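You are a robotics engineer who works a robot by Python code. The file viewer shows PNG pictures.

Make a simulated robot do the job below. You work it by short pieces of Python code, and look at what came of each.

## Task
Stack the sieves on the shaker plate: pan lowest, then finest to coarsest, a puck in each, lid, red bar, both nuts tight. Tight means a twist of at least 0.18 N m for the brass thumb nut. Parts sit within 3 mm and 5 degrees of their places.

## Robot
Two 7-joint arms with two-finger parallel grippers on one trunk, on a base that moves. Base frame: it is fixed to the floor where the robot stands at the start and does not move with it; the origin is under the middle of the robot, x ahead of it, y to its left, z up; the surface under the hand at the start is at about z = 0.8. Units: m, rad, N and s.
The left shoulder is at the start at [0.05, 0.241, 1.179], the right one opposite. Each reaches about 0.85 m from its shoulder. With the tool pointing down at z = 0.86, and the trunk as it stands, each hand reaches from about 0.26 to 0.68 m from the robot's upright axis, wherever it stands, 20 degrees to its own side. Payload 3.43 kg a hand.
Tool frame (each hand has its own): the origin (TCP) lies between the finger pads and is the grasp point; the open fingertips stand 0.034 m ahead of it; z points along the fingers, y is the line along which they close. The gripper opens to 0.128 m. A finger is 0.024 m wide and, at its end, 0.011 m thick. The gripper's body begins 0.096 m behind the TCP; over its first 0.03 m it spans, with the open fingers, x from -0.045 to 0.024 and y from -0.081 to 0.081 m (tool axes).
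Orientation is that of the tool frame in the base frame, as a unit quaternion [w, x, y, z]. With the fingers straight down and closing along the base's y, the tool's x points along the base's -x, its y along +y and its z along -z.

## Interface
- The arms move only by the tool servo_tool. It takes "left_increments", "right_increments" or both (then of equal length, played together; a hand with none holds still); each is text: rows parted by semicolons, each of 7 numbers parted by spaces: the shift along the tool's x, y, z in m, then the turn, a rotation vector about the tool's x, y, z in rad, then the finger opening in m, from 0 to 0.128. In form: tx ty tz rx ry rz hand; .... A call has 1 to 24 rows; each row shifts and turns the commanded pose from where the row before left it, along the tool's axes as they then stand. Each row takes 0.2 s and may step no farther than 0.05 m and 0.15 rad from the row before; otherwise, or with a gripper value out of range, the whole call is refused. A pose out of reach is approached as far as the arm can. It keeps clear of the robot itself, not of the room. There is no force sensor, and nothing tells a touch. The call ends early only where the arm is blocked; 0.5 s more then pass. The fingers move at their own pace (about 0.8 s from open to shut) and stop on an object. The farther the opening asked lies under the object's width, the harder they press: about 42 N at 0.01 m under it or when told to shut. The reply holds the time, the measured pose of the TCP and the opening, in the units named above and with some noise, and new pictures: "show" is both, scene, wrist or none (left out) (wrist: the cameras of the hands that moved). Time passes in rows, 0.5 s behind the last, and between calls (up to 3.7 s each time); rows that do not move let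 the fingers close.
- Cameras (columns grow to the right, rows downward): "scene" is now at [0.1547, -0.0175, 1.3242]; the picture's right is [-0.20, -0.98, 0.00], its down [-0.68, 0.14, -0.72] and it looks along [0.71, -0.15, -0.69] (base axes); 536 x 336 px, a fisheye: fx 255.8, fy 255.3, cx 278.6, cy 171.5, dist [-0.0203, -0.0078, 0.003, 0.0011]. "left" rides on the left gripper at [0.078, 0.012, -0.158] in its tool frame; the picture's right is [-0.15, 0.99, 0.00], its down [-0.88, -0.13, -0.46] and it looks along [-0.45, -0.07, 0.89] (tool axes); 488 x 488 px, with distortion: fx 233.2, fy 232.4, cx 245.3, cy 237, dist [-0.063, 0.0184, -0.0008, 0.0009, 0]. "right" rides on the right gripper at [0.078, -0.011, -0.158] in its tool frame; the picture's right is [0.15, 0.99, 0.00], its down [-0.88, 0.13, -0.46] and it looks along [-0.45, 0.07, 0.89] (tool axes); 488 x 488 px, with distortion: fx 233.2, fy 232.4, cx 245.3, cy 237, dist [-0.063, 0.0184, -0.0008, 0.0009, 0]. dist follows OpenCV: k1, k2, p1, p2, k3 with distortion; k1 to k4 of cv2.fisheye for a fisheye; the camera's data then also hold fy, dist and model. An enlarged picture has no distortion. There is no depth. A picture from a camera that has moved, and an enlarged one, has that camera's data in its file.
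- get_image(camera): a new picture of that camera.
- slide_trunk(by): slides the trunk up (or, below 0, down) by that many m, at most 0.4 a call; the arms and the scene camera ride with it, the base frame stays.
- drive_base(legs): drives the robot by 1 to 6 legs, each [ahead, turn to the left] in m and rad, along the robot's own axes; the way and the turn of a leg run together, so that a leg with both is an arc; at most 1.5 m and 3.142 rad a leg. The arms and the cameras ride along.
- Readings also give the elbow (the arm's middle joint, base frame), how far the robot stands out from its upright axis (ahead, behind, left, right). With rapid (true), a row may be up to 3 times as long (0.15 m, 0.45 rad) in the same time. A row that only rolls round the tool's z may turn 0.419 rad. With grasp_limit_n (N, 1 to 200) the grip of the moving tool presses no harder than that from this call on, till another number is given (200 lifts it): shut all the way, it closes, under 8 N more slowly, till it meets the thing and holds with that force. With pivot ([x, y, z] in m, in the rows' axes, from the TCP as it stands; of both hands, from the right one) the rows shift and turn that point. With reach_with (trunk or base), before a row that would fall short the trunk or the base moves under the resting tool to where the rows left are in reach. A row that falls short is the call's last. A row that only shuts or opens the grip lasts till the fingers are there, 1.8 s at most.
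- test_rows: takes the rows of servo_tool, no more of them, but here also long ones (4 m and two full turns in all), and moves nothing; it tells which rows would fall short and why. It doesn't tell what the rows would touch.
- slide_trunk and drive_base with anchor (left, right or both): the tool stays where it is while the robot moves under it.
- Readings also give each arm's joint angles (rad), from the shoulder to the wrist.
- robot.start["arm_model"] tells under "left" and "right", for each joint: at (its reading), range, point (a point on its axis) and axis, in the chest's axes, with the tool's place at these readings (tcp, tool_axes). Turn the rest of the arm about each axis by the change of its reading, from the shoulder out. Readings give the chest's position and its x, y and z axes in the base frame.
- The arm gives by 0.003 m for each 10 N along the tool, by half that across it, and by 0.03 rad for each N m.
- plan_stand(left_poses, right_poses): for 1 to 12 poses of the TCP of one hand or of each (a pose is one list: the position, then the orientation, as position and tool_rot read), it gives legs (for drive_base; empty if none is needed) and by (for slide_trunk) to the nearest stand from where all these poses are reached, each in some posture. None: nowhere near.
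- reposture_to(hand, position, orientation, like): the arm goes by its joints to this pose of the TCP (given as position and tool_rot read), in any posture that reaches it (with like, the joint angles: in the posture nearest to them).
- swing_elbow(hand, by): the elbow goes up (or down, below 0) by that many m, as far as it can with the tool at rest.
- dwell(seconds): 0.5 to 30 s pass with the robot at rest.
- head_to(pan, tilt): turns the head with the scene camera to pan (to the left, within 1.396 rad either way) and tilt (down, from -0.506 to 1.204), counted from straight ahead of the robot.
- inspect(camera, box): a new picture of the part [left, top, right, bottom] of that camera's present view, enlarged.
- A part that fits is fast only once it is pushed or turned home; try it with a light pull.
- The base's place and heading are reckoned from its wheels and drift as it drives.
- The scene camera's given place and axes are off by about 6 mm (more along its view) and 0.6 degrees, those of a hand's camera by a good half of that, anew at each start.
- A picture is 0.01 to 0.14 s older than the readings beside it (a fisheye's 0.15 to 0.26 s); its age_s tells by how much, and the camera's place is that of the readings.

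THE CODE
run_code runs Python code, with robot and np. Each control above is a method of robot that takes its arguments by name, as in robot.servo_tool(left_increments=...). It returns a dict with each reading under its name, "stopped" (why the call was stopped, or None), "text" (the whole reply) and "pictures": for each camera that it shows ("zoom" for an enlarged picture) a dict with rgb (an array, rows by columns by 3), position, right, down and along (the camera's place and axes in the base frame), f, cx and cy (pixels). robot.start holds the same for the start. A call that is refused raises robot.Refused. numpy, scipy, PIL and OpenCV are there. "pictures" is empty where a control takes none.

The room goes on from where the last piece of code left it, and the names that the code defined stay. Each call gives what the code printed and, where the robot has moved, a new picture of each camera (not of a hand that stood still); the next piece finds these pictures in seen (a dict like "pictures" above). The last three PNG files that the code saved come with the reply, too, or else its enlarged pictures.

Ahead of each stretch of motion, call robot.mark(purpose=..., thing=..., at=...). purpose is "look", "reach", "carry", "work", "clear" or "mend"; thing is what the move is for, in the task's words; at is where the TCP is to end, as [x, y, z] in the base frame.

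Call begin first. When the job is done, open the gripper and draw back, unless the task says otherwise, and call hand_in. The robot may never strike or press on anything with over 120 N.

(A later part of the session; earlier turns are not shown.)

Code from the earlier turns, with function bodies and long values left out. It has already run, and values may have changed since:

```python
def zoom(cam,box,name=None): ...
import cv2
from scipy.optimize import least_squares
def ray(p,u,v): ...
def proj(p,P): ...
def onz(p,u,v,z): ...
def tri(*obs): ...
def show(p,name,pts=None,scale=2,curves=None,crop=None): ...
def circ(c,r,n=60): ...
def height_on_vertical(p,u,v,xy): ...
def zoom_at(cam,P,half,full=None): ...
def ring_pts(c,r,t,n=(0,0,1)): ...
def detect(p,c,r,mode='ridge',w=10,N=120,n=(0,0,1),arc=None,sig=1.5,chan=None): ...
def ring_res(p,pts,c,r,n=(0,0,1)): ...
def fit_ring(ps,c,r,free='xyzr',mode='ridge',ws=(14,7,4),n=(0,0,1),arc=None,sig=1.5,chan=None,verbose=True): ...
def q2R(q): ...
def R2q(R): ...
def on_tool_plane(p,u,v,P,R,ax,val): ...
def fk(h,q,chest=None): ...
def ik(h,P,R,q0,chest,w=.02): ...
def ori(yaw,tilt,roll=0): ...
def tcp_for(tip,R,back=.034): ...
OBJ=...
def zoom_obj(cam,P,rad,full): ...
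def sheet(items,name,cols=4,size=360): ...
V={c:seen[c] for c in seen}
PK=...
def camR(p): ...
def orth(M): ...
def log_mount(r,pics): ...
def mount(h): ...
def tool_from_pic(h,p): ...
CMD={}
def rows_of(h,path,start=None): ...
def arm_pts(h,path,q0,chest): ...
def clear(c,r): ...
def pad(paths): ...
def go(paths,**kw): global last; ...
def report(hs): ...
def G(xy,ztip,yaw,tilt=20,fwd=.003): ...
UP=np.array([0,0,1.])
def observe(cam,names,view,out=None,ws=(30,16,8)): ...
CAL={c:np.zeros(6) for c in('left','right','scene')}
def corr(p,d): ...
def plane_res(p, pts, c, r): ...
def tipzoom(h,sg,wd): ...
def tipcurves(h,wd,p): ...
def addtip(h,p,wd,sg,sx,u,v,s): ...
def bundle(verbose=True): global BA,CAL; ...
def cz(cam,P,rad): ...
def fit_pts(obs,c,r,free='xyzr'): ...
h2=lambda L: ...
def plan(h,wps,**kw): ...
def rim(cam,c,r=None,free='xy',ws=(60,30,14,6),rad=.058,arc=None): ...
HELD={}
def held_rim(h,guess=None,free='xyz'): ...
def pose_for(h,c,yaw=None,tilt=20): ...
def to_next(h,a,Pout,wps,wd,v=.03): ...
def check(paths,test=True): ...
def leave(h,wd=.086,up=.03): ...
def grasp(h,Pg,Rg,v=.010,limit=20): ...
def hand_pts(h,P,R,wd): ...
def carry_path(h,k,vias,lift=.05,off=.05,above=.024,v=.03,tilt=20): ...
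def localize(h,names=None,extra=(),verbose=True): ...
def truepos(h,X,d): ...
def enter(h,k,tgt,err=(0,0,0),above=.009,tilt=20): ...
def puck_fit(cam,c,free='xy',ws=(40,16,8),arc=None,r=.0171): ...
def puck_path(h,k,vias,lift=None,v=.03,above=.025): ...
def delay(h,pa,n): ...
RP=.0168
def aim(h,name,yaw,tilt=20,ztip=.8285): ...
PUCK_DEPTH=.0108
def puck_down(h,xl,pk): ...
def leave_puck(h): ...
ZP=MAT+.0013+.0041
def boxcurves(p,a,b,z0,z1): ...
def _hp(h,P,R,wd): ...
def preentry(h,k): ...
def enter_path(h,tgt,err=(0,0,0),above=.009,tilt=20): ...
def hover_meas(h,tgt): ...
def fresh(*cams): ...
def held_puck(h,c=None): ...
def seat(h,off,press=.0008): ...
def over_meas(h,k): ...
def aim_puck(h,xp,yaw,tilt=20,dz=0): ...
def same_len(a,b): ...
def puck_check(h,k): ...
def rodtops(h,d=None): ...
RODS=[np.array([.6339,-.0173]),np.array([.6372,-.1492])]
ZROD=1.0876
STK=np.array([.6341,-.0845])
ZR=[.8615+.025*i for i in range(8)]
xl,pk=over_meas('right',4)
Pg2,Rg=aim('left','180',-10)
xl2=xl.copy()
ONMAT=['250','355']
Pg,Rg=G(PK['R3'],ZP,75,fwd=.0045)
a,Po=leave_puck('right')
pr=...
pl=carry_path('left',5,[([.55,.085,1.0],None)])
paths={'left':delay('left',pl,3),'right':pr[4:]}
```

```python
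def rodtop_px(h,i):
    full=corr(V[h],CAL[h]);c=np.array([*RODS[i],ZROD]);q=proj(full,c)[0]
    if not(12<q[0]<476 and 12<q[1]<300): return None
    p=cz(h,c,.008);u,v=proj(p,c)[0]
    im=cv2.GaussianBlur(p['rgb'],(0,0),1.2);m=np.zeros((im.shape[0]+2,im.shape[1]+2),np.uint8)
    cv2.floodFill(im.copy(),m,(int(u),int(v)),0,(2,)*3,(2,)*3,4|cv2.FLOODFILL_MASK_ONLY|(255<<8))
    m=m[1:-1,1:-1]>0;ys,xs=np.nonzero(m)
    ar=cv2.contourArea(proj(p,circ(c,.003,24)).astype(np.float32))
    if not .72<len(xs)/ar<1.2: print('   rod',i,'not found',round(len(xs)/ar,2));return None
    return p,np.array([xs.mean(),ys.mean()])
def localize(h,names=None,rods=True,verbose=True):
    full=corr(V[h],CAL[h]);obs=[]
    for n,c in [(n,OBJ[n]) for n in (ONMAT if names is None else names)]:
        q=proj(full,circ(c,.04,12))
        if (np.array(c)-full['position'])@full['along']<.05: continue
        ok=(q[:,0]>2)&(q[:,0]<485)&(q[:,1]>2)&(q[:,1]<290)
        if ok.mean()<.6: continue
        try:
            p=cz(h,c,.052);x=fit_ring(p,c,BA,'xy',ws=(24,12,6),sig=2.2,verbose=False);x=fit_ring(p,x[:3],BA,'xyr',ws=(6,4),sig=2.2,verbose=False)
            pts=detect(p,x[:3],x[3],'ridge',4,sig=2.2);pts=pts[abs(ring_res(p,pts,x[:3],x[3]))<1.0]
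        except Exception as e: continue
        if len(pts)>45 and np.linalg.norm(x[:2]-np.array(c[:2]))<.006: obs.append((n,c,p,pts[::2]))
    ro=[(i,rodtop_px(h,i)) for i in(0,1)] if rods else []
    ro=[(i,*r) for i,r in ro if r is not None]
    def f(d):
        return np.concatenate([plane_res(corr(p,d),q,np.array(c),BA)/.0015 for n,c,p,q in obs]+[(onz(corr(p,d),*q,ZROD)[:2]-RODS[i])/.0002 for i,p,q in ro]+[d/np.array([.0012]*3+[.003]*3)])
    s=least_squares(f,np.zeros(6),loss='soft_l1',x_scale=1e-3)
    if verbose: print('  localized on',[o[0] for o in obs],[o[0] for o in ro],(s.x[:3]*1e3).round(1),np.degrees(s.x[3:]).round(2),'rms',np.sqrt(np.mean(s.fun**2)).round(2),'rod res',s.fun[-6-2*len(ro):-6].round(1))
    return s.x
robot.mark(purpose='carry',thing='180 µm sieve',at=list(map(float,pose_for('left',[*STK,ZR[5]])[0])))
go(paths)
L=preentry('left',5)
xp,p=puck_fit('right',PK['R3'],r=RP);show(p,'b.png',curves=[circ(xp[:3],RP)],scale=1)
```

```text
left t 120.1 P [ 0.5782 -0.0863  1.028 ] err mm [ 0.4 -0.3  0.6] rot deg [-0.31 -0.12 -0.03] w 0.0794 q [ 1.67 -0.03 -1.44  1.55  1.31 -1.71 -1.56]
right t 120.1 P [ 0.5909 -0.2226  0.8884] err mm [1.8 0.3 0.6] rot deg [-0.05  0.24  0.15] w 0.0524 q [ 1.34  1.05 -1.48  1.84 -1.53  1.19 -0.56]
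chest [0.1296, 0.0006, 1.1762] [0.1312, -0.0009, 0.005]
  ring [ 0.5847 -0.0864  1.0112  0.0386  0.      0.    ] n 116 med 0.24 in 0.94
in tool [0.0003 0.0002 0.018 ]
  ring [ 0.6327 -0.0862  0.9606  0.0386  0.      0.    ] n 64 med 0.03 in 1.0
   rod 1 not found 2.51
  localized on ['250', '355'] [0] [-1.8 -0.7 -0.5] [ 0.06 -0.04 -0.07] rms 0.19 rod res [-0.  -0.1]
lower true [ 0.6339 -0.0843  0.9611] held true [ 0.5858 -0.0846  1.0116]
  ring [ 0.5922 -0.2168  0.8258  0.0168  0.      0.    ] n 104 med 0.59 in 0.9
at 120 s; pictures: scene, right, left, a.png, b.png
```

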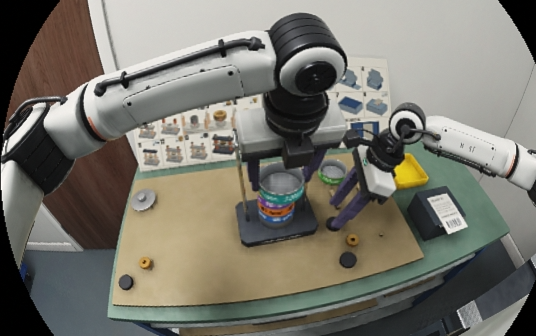

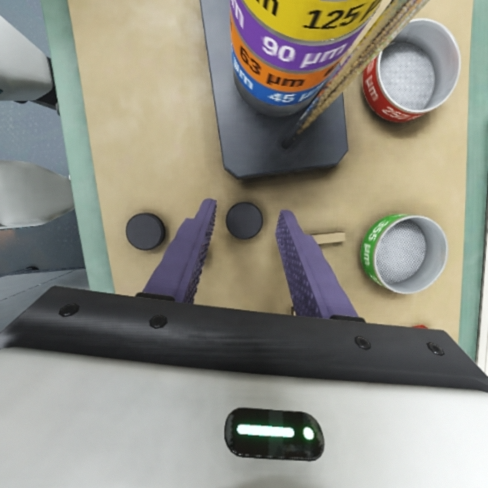

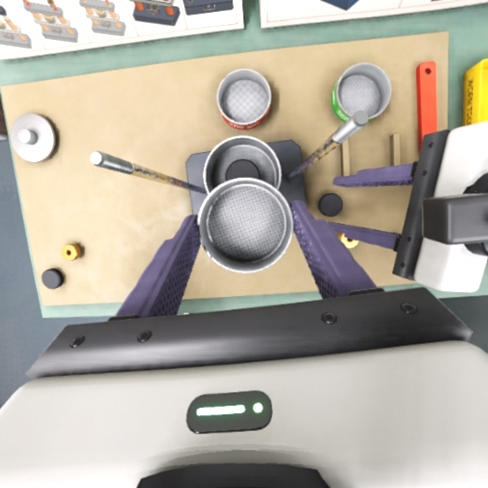

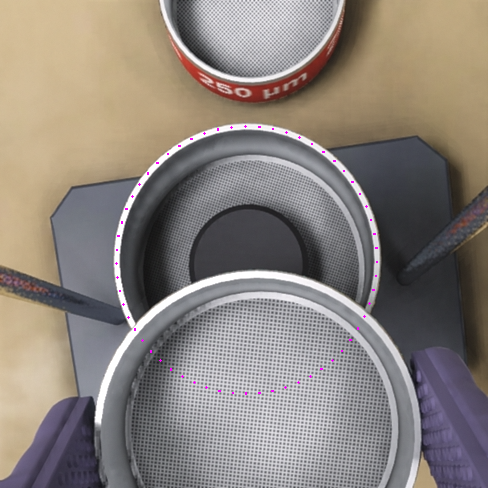

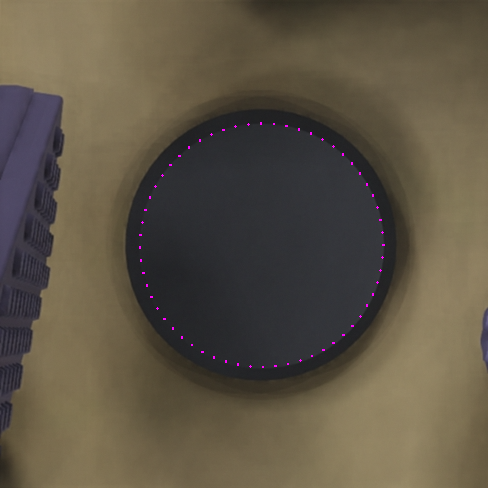

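```python
tgt=np.array([.6345,-.0842,ZR[5]])
Pg,Rg=aim_puck('right',xp,75)
pl,pr=same_len(enter_path('left',tgt,(.0015,0,.0008),above=.010),plan('right',[(Pg,Rg,.052)],v=.007))
paths={'left':pl,'right':pr}
if check(paths):
    go(paths)
    go({'right':[(Pg,Rg,0.)]},grasp_limit_n=20)
    held_puck('right');fresh('left','scene')
    off=hover_meas('left',tgt)
    show(cz('scene',tgt-UP*.01,.05),'c.png',scale=1)
```

```text
left 7 rows; rods mm [30, 21, 13, 9, 7, 5, 5] stack -5 q [ 1.65 -0.05 -1.47  1.38  1.28 -1.64 -1.7 ] ikerr 0.0
right 7 rows; rods mm [46, 46, 46, 46, 46, 46, 46] stack 93 q [ 1.27  1.04 -1.52  1.82 -1.58  1.11 -0.58] ikerr 0.0
hand-hand 0.032 0
every row is in reach
left t 121.8 P [ 0.6275 -0.0851  1.0136] err mm [ 1.  -0.9  1.1] rot deg [-0.19 -0.13  0.08] w 0.0794 q [ 1.64 -0.05 -1.47  1.38  1.27 -1.64 -1.7 ]
right t 121.8 P [ 0.5889 -0.2237  0.854 ] err mm [-0.4  0.1  1.1] rot deg [-0.04  0.26  0.18] w 0.0524 q [ 1.27  1.04 -1.51  1.82 -1.57  1.12 -0.58]
chest [0.1296, 0.0005, 1.1762] [0.1313, -0.0009, 0.005]
right t 123.6 P [ 0.5889 -0.224   0.8539] err mm [-0.4 -0.1  1.1] rot deg [0.05 0.3  0.19] w 0.0363 q [ 1.27  1.04 -1.51  1.81 -1.57  1.12 -0.58]
chest [0.1295, 0.0006, 1.1762] [0.1313, -0.0009, 0.005]
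  ring [ 0.5904 -0.2158  0.8269  0.0168  0.      0.    ] n 108 med 0.03 in 0.96
puck in tool [-0.0015 -0.0005  0.0282]
  ring [ 0.6338 -0.085   0.997   0.0386  0.      0.    ] n 114 med 0.23 in 0.94
in tool [0.0002 0.0002 0.018 ]
  localized on ['250', '355'] [0, 1] [ 0.2 -0.6  0.3] [ 0.03 -0.    0.03] rms 0.13 rod res [-0.1 -0.1  0.2  0.1]
held true [ 0.6345 -0.0853  0.9966] off mm [-0.  -1.1 10.1]
at 124 s; pictures: scene, right, left, c.png
```

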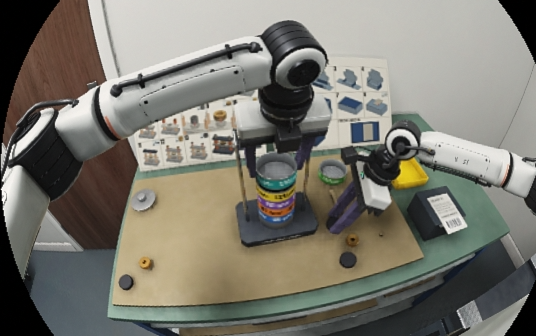

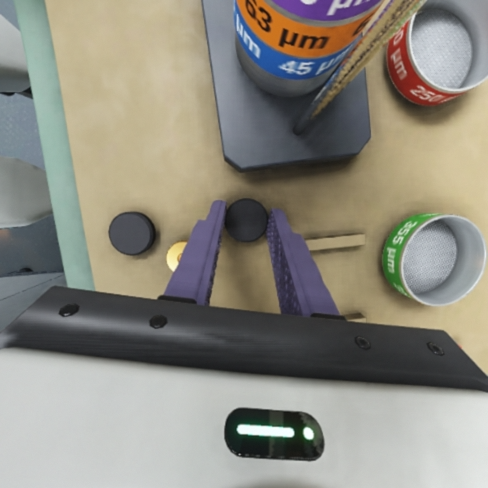

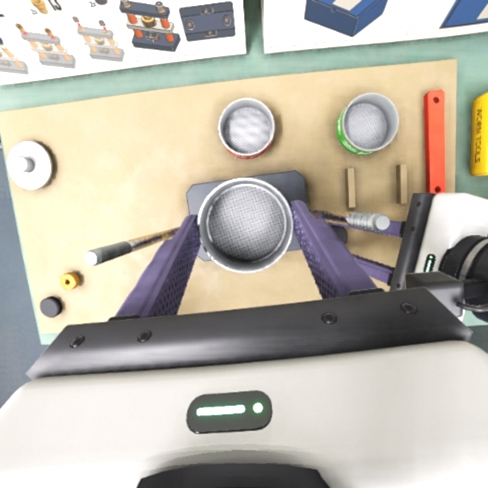

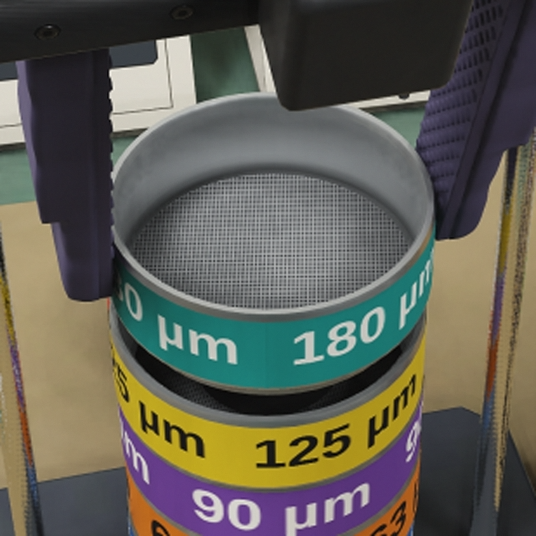

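```python
X=seat('left',np.array([-.0007,-.0011,off[2]]),press=.0008)
```

```text
left t 124.7 P [ 0.6268 -0.0838  1.0066] err mm [-0.4 -0.7  5. ] rot deg [-0.23 -0.42 -0.11] w 0.0793 q [ 1.63 -0.04 -1.48  1.39  1.26 -1.62 -1.7 ]
chest [0.1287, 0.0009, 1.1764] [0.1312, -0.0009, 0.005]
  ring [ 0.6332 -0.084   0.9887  0.0386  0.      0.    ] n 117 med 0.61 in 0.89
in tool [-0.0003  0.0003  0.019 ]
  localized on ['250', '355'] [0, 1] [ 0.  -1.4 -0.3] [ 0.04 -0.   -0.03] rms 0.16 rod res [-0.2 -0.1  0.1  0.1]
held true [ 0.6348 -0.0841  0.9888]
at 125 s; pictures: scene, left, a.png
```

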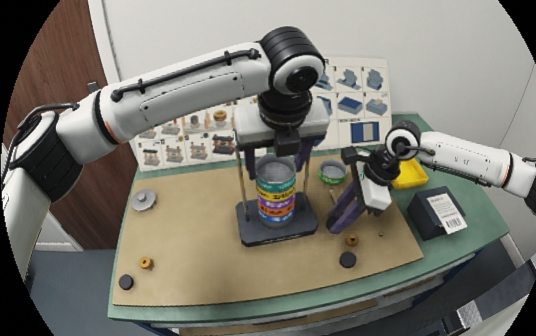

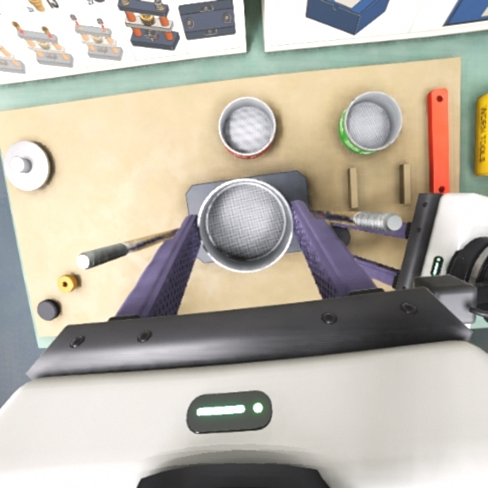

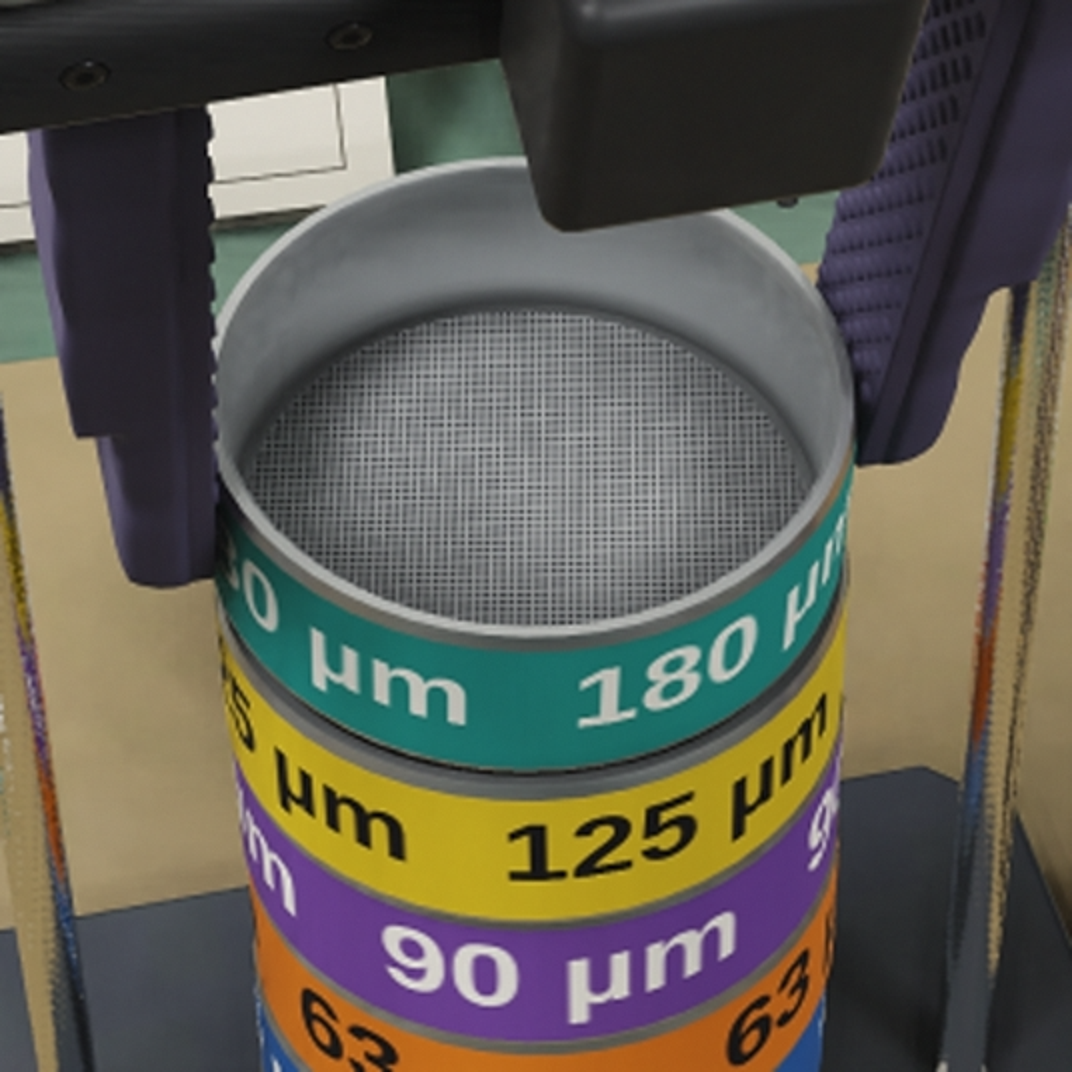

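```python
fresh('left','scene');print(((tool_from_pic('left',V['left'])[0]-CMD['left'][0])*1e3).round(1))
x,p=held_rim('left');d=localize('left');X=truepos('left',x,d);print(X.round(4))
ps_=cz('scene',X-UP*.01,.05);xt=fit_ring(ps_,X,BA,'xyzab',ws=(20,10,4),sig=2.2)
pl_=corr(p,d);xt=fit_ring([ps_,pl_],xt[:3],BA,'xyzab',n=(xt[4],xt[5],1),ws=(8,4),sig=2.2)
xi=fit_ring(pl_,X-UP*.022,.036,'xyr',ws=(14,8,4),sig=2.2)
show(ps_,'a.png');show(p,'b.png')
```

```text
[-0.4 -0.7  5. ]
  ring [ 0.6331 -0.084   0.9888  0.0386  0.      0.    ] n 114 med 0.67 in 0.89
in tool [-0.0003  0.0003  0.0189]
  localized on ['250', '355'] [0, 1] [ 0.  -1.4 -0.3] [ 0.04 -0.01 -0.03] rms 0.15 rod res [-0.2 -0.1  0.1  0.1]
[ 0.6347 -0.0842  0.9889]
  ring [ 0.634  -0.084   0.9908  0.0386 -0.0823 -0.0115] n 101 med 0.21 in 0.93
  ring [ 0.6343 -0.0842  0.9904  0.0386 -0.0842 -0.0109] n 214 med 0.26 in 0.91
  ring [ 0.637  -0.084   0.9669  0.0357  0.      0.    ] n 97 med 0.29 in 0.94
at 125 s; pictures: a.png, b.png
```

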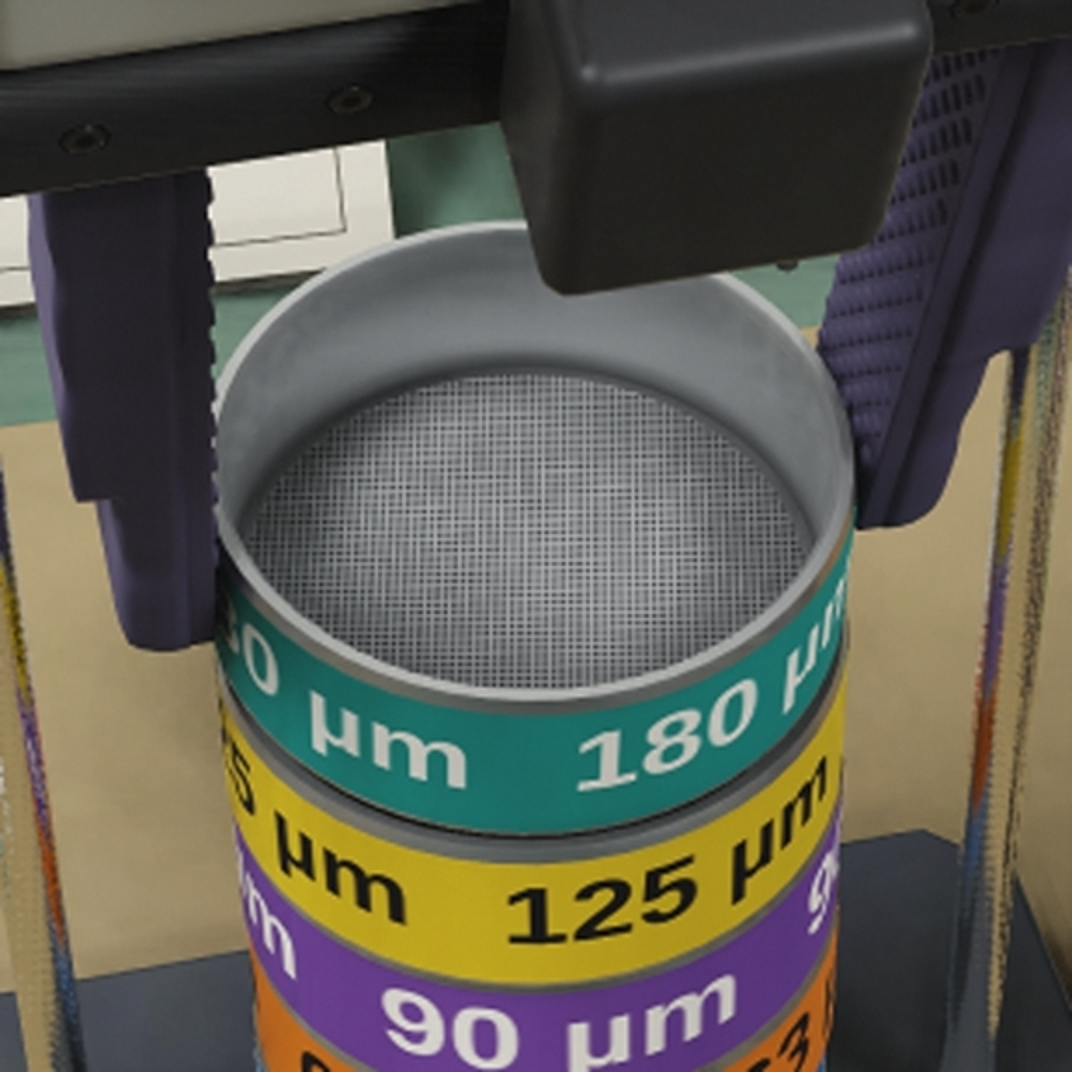

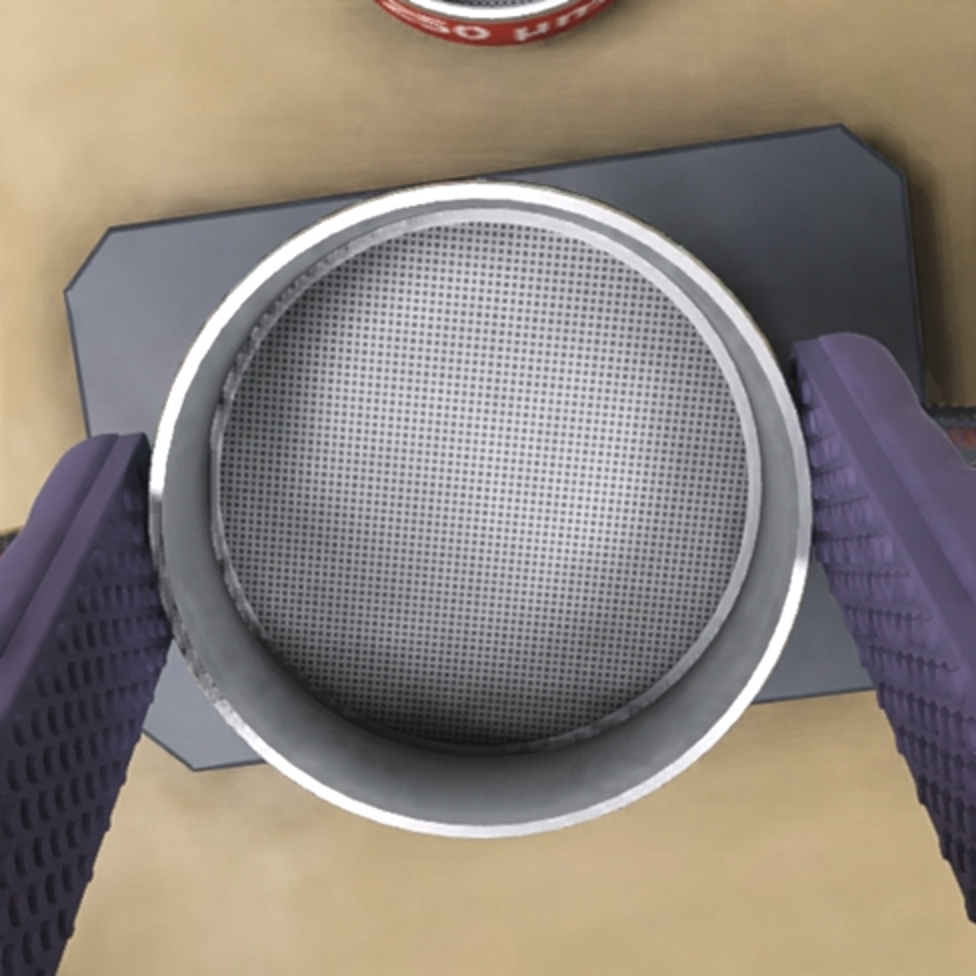

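```python
def true_tool(h,d):
    P,R=tool_from_pic(h,V[h]);a=corr(V[h],CAL[h]);b=corr(a,d);M=camR(b)@camR(a).T
    return b['position']+M@(P-a['position']),M@R
Pt,Rt=true_tool('left',d);HELD['left']=Rt.T@(xt[:3]-Pt);print(HELD['left'])
tilt_new=20-np.degrees(np.arctan(-xt[4]));print(tilt_new)
tgt=np.array([.6339,-.0843,ZR[5]])
Ph,Rh=pose_for('left',tgt+[-.0012,.001,.0105],tilt=tilt_new)
P0,R0_,_=CMD['left']
robot.mark(purpose='mend',thing='180 µm sieve',at=list(map(float,Ph-UP*.011)))
pa=plan('left',[(P0+UP*.008,R0_,0),(Ph,Rh,0)],v=.005,w=.025)
go({'left':pa+[pa[-1]]})
def tilt_meas(h,X):
    x,p=held_rim(h);d=localize(h);X=truepos(h,x,d);fresh('scene');ps_=cz('scene',X-UP*.01,.05)
    xt=fit_ring(ps_,X,BA,'xyzab',ws=(20,10,4),sig=2.2)
    xi=fit_ring(corr(p,d),X-UP*.0215,.0357,'xyr',ws=(14,8,4),sig=2.2)
    print('rim',X.round(4),'mesh ring',xi[:3].round(4));show(ps_,'a.png');return X,xi,xt
X,xi,xt=tilt_meas('left',X)
```

```text
[-0.00019933  0.00030368  0.01732923]
15.188675411775382
left t 126.4 P [ 0.629  -0.0835  1.0153] err mm [ 0.7 -0.4  1.6] rot deg [ 0.03 -0.26  0.06] w 0.0792 q [ 1.65 -0.07 -1.45  1.29  1.35 -1.65 -1.78]
chest [0.1281, -0.0002, 1.1781] [0.1313, -0.0009, 0.005]
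  ring [ 0.6333 -0.0836  0.9983  0.0386  0.      0.    ] n 116 med 0.26 in 0.95
in tool [-0.0004  0.0002  0.0176]
  localized on ['250', '355'] [0, 1] [-0.3 -0.8 -0.4] [ 0.04 -0.01 -0.02] rms 0.12 rod res [-0.1 -0.1  0.   0.1]
  ring [ 0.6339 -0.0829  0.9988  0.0386 -0.0133 -0.0092] n 112 med 0.28 in 0.88
  ring [ 0.635  -0.0834  0.9769  0.0354  0.      0.    ] n 92 med 0.28 in 0.92
rim [ 0.6343 -0.0834  0.9984] mesh ring [ 0.635  -0.0834  0.9769]
at 126 s; pictures: scene, left, a.png
```

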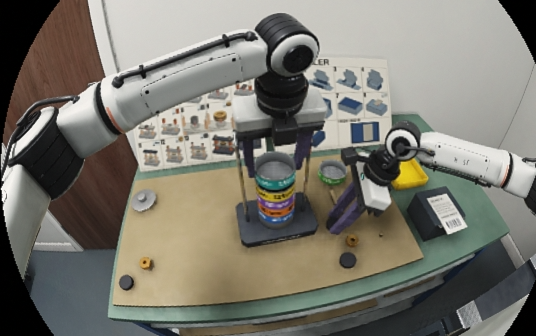

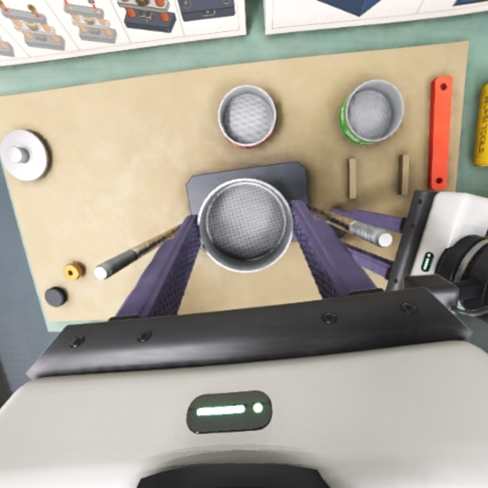

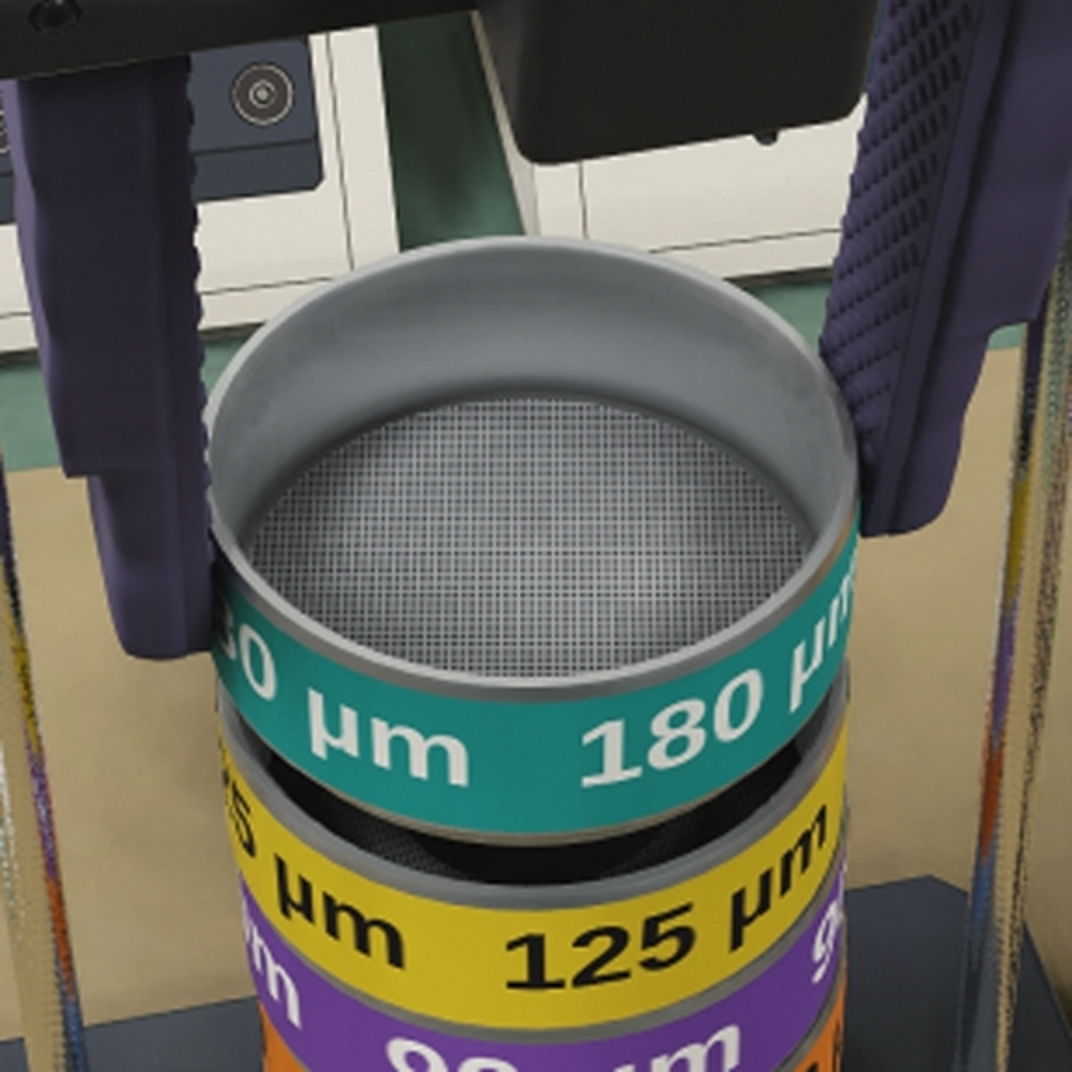

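```python
ps_=cz('scene',X-UP*.025,.05)
arc=[(115,235)]
n_=(xt[4],xt[5],1)
e1=fit_ring(ps_,xt[:3]-UP*.003,.0397,'zr',mode='up',chan=(-1,.5,.5),ws=(8,5),arc=arc,n=n_,sig=1.2)
dz=xt[2]-e1[2];print(dz)
e2=fit_ring(ps_,[.634,-.0844,.9613-dz],e1[3],'xy',mode='up',chan=(.5,.5,-1),ws=(10,5),arc=arc,sig=1.2)
e3=fit_ring(ps_,[.6345,-.085,.9364-dz],e1[3],'xy',mode='up',chan=(.5,-1,.5),ws=(10,5),arc=arc,sig=1.2)
show(ps_,'a.png',curves=[ring_pts(e[:3],e[3],np.radians(np.arange(100,260,4))) for e in(e1,e2,e3)])
```

```text
ring [ 0.6339 -0.0829  0.9968  0.04   -0.0133 -0.0092] n 40 med 0.01 in 1.0
0.0020194338165362424
  ring [ 0.6353 -0.0834  0.9593  0.04    0.      0.    ] n 40 med 0.01 in 1.0
  ring [ 0.635  -0.0843  0.9344  0.04    0.      0.    ] n 40 med 0.03 in 1.0
at 126 s; pictures: a.png
```

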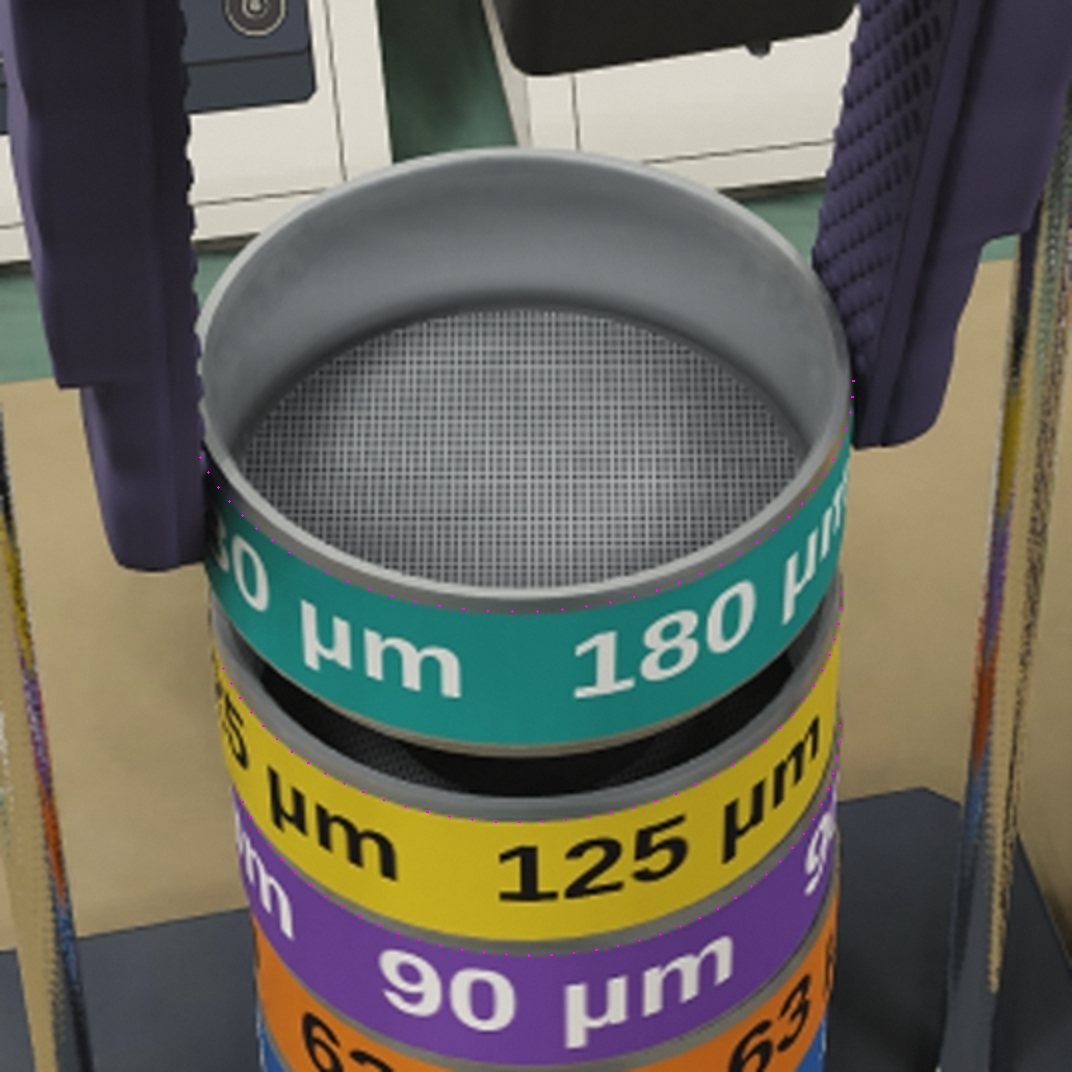

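```python
P0,R0_,_=CMD['left'];d_=np.array([0.0002,-.0005,0])
pa=[(P0+d_-UP*z,R0_,0) for z in(.002,.0045,.007,.009,.009)]
go({'left':pa})
X,xi,xt=tilt_meas('left',X)
```

```text
left t 127.5 P [ 0.63   -0.0829  1.0077] err mm [1.5 0.7 2.9] rot deg [ 0.07 -0.34  0.12] w 0.0792 q [ 1.63 -0.07 -1.46  1.29  1.33 -1.64 -1.77]
chest [0.1281, -0.0001, 1.1781] [0.1313, -0.0009, 0.005]
  ring [ 0.6344 -0.083   0.9906  0.0386  0.      0.    ] n 115 med 0.25 in 0.97
in tool [-0.0004  0.0002  0.0176]
  localized on ['250', '355'] [0, 1] [ 1.3 -0.3  0.3] [ 0.04 -0.03  0.01] rms 0.14 rod res [-0.2  0.1  0.3  0.2]
  ring [ 0.634  -0.0841  0.992   0.0386 -0.0098 -0.0138] n 113 med 0.24 in 0.93
  ring [ 0.6353 -0.0841  0.9687  0.0354  0.      0.    ] n 95 med 0.28 in 0.92
rim [ 0.6346 -0.0841  0.9902] mesh ring [ 0.6353 -0.0841  0.9687]
at 128 s; pictures: scene, left, a.png
```

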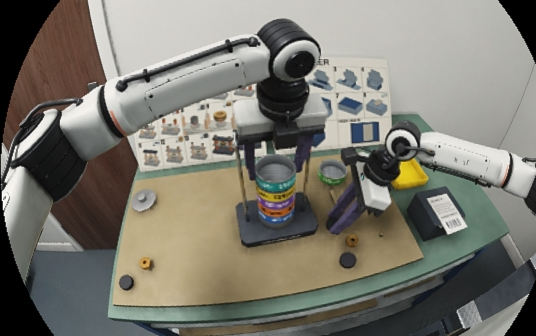

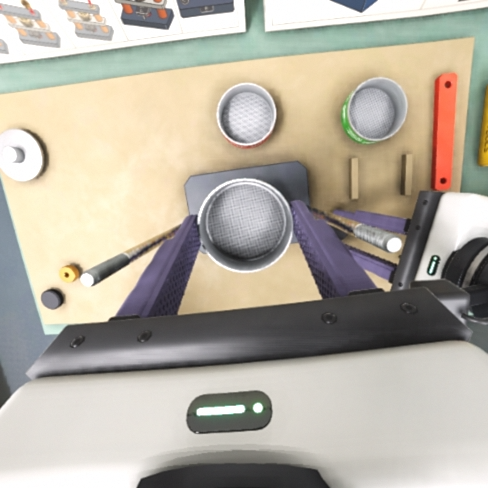

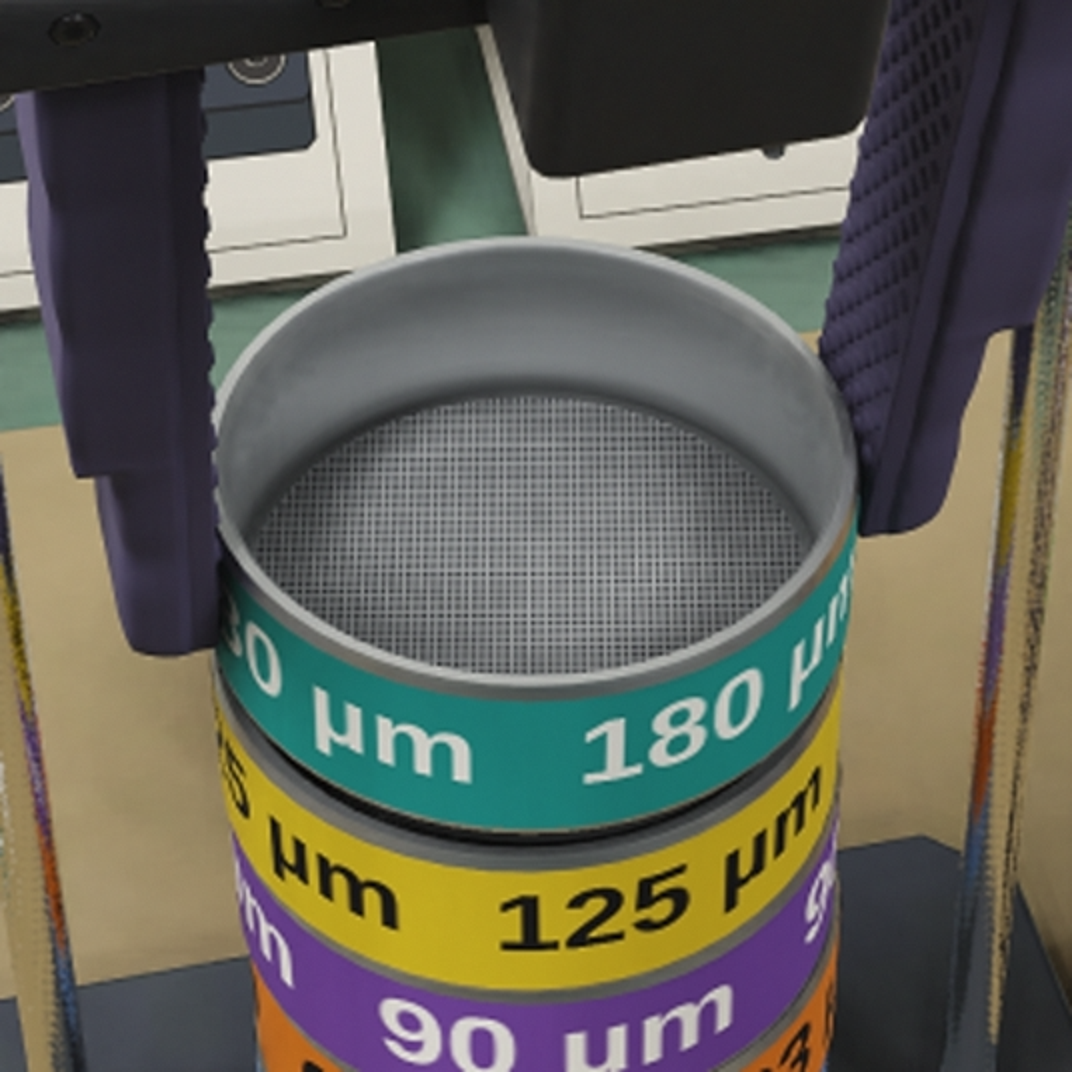

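```python
ps_=cz('scene',X-UP*.02,.046)
n_=(xt[4],xt[5],1)
e1=fit_ring(ps_,xt[:3]-UP*.002,.04,'xyz',mode='up',chan=(-1,.5,.5),ws=(8,5),arc=[(100,250)],n=n_,sig=1.2)
e2=fit_ring(ps_,[.635,-.0835,.9593],.04,'xy',mode='up',chan=(.5,.5,-1),ws=(10,5),arc=[(100,250)],sig=1.2)
e2b=fit_ring(ps_,e2[:3],.04,'xyz',mode='up',chan=(.5,.5,-1),ws=(10,5),arc=[(100,250)],sig=1.2)
e3=fit_ring(ps_,[.6345,-.085,.9344],.04,'xy',mode='up',chan=(.5,-1,.5),ws=(10,5),arc=[(100,250)],sig=1.2)
e3b=fit_ring(ps_,e3[:3],.04,'xyz',mode='up',chan=(.5,-1,.5),ws=(10,5),arc=[(100,250)],sig=1.2)
show(cz('scene',[.615,-.055,.965],.012),'a.png');show(cz('scene',[.615,-.115,.965],.012),'b.png')
```

```text
ring [ 0.6348 -0.0842  0.989   0.04   -0.0098 -0.0138] n 46 med 0.06 in 1.0
  ring [ 0.6349 -0.0835  0.9593  0.04    0.      0.    ] n 50 med 0.03 in 0.98
  ring [ 0.6356 -0.0836  0.9585  0.04    0.      0.    ] n 50 med 0.04 in 0.98
  ring [ 0.6349 -0.0842  0.9344  0.04    0.      0.    ] n 50 med 0.21 in 0.94
  ring [ 0.6375 -0.0847  0.9311  0.04    0.      0.    ] n 50 med 0.16 in 0.94
at 128 s; pictures: a.png, b.png
```

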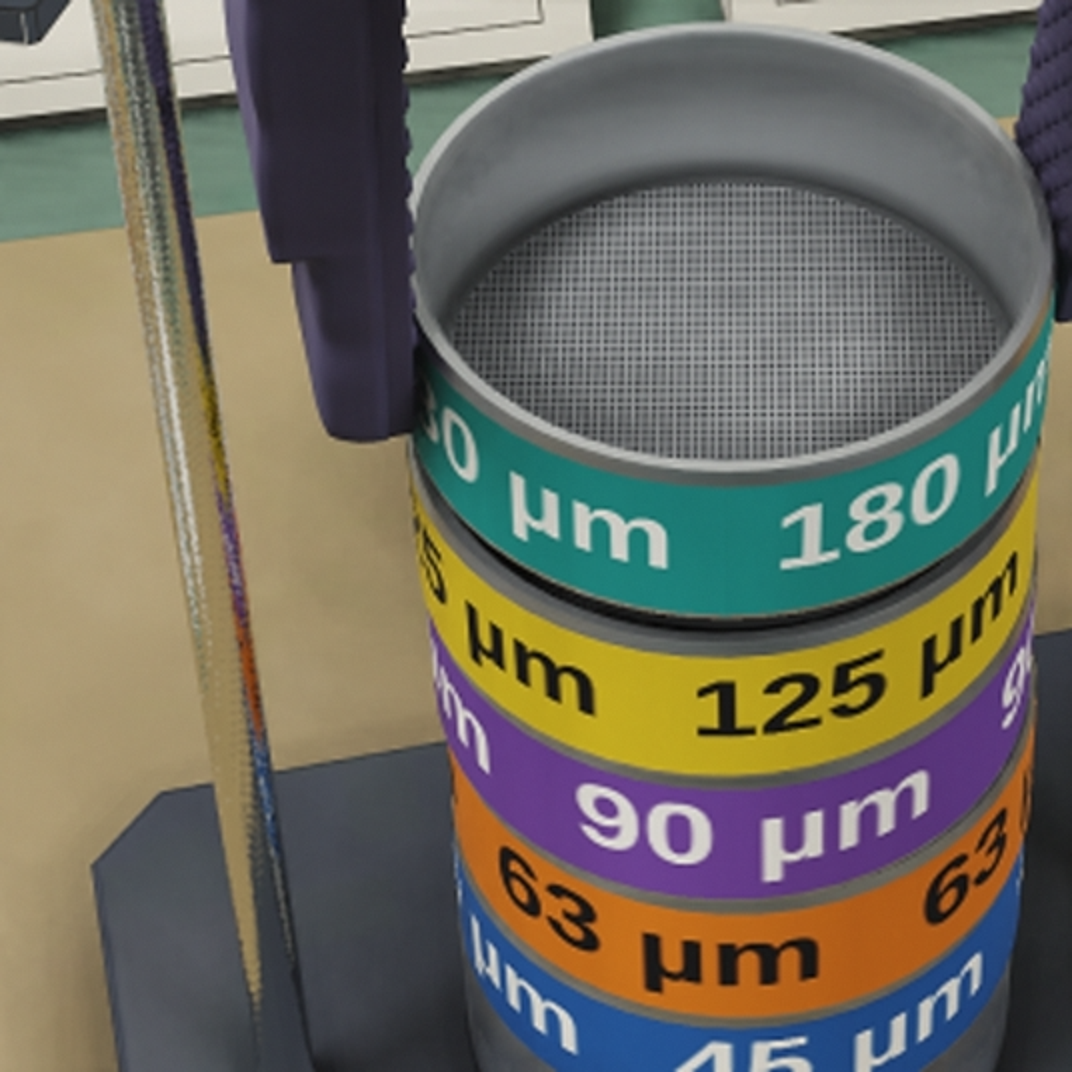

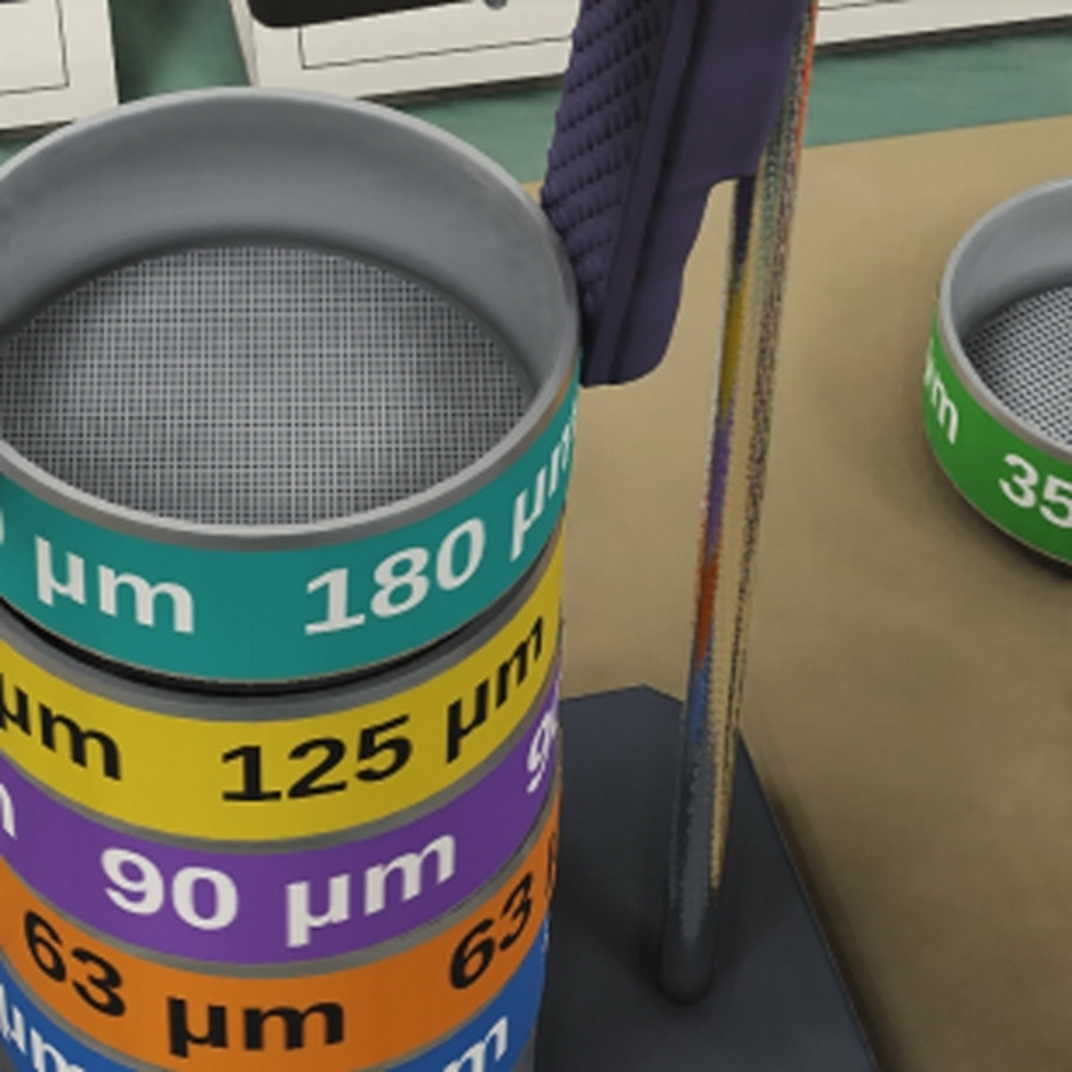

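```python
P0,R0_,_=CMD['left']
pa=[(P0-UP*z,R0_,0) for z in(.0015,.003,.0042,.0042)]
go({'left':pa})
X,xi,xt=tilt_meas('left',X)
```

```text
left t 128.4 P [ 0.631  -0.0835  1.0035] err mm [2.4 0.1 2.9] rot deg [-0.13 -0.26  0.05] w 0.0792 q [ 1.62 -0.06 -1.47  1.3   1.33 -1.63 -1.77]
chest [0.1279, 0.0, 1.1782] [0.1313, -0.0009, 0.005]
  ring [ 0.6353 -0.0837  0.9865  0.0386  0.      0.    ] n 116 med 0.24 in 0.97
in tool [-0.0003  0.0002  0.0175]
  localized on ['250', '355'] [0, 1] [0.6 1.1 0.2] [ 0.08 -0.04 -0.06] rms 0.15 rod res [0.  0.1 0.3 0.1]
  ring [ 0.6341 -0.084   0.9865  0.0386 -0.0099 -0.011 ] n 114 med 0.2 in 0.89
  ring [ 0.6351 -0.0841  0.965   0.0354  0.      0.    ] n 96 med 0.25 in 0.91
rim [ 0.6345 -0.084   0.9865] mesh ring [ 0.6351 -0.0841  0.965 ]
at 128 s; pictures: scene, left, a.png
```

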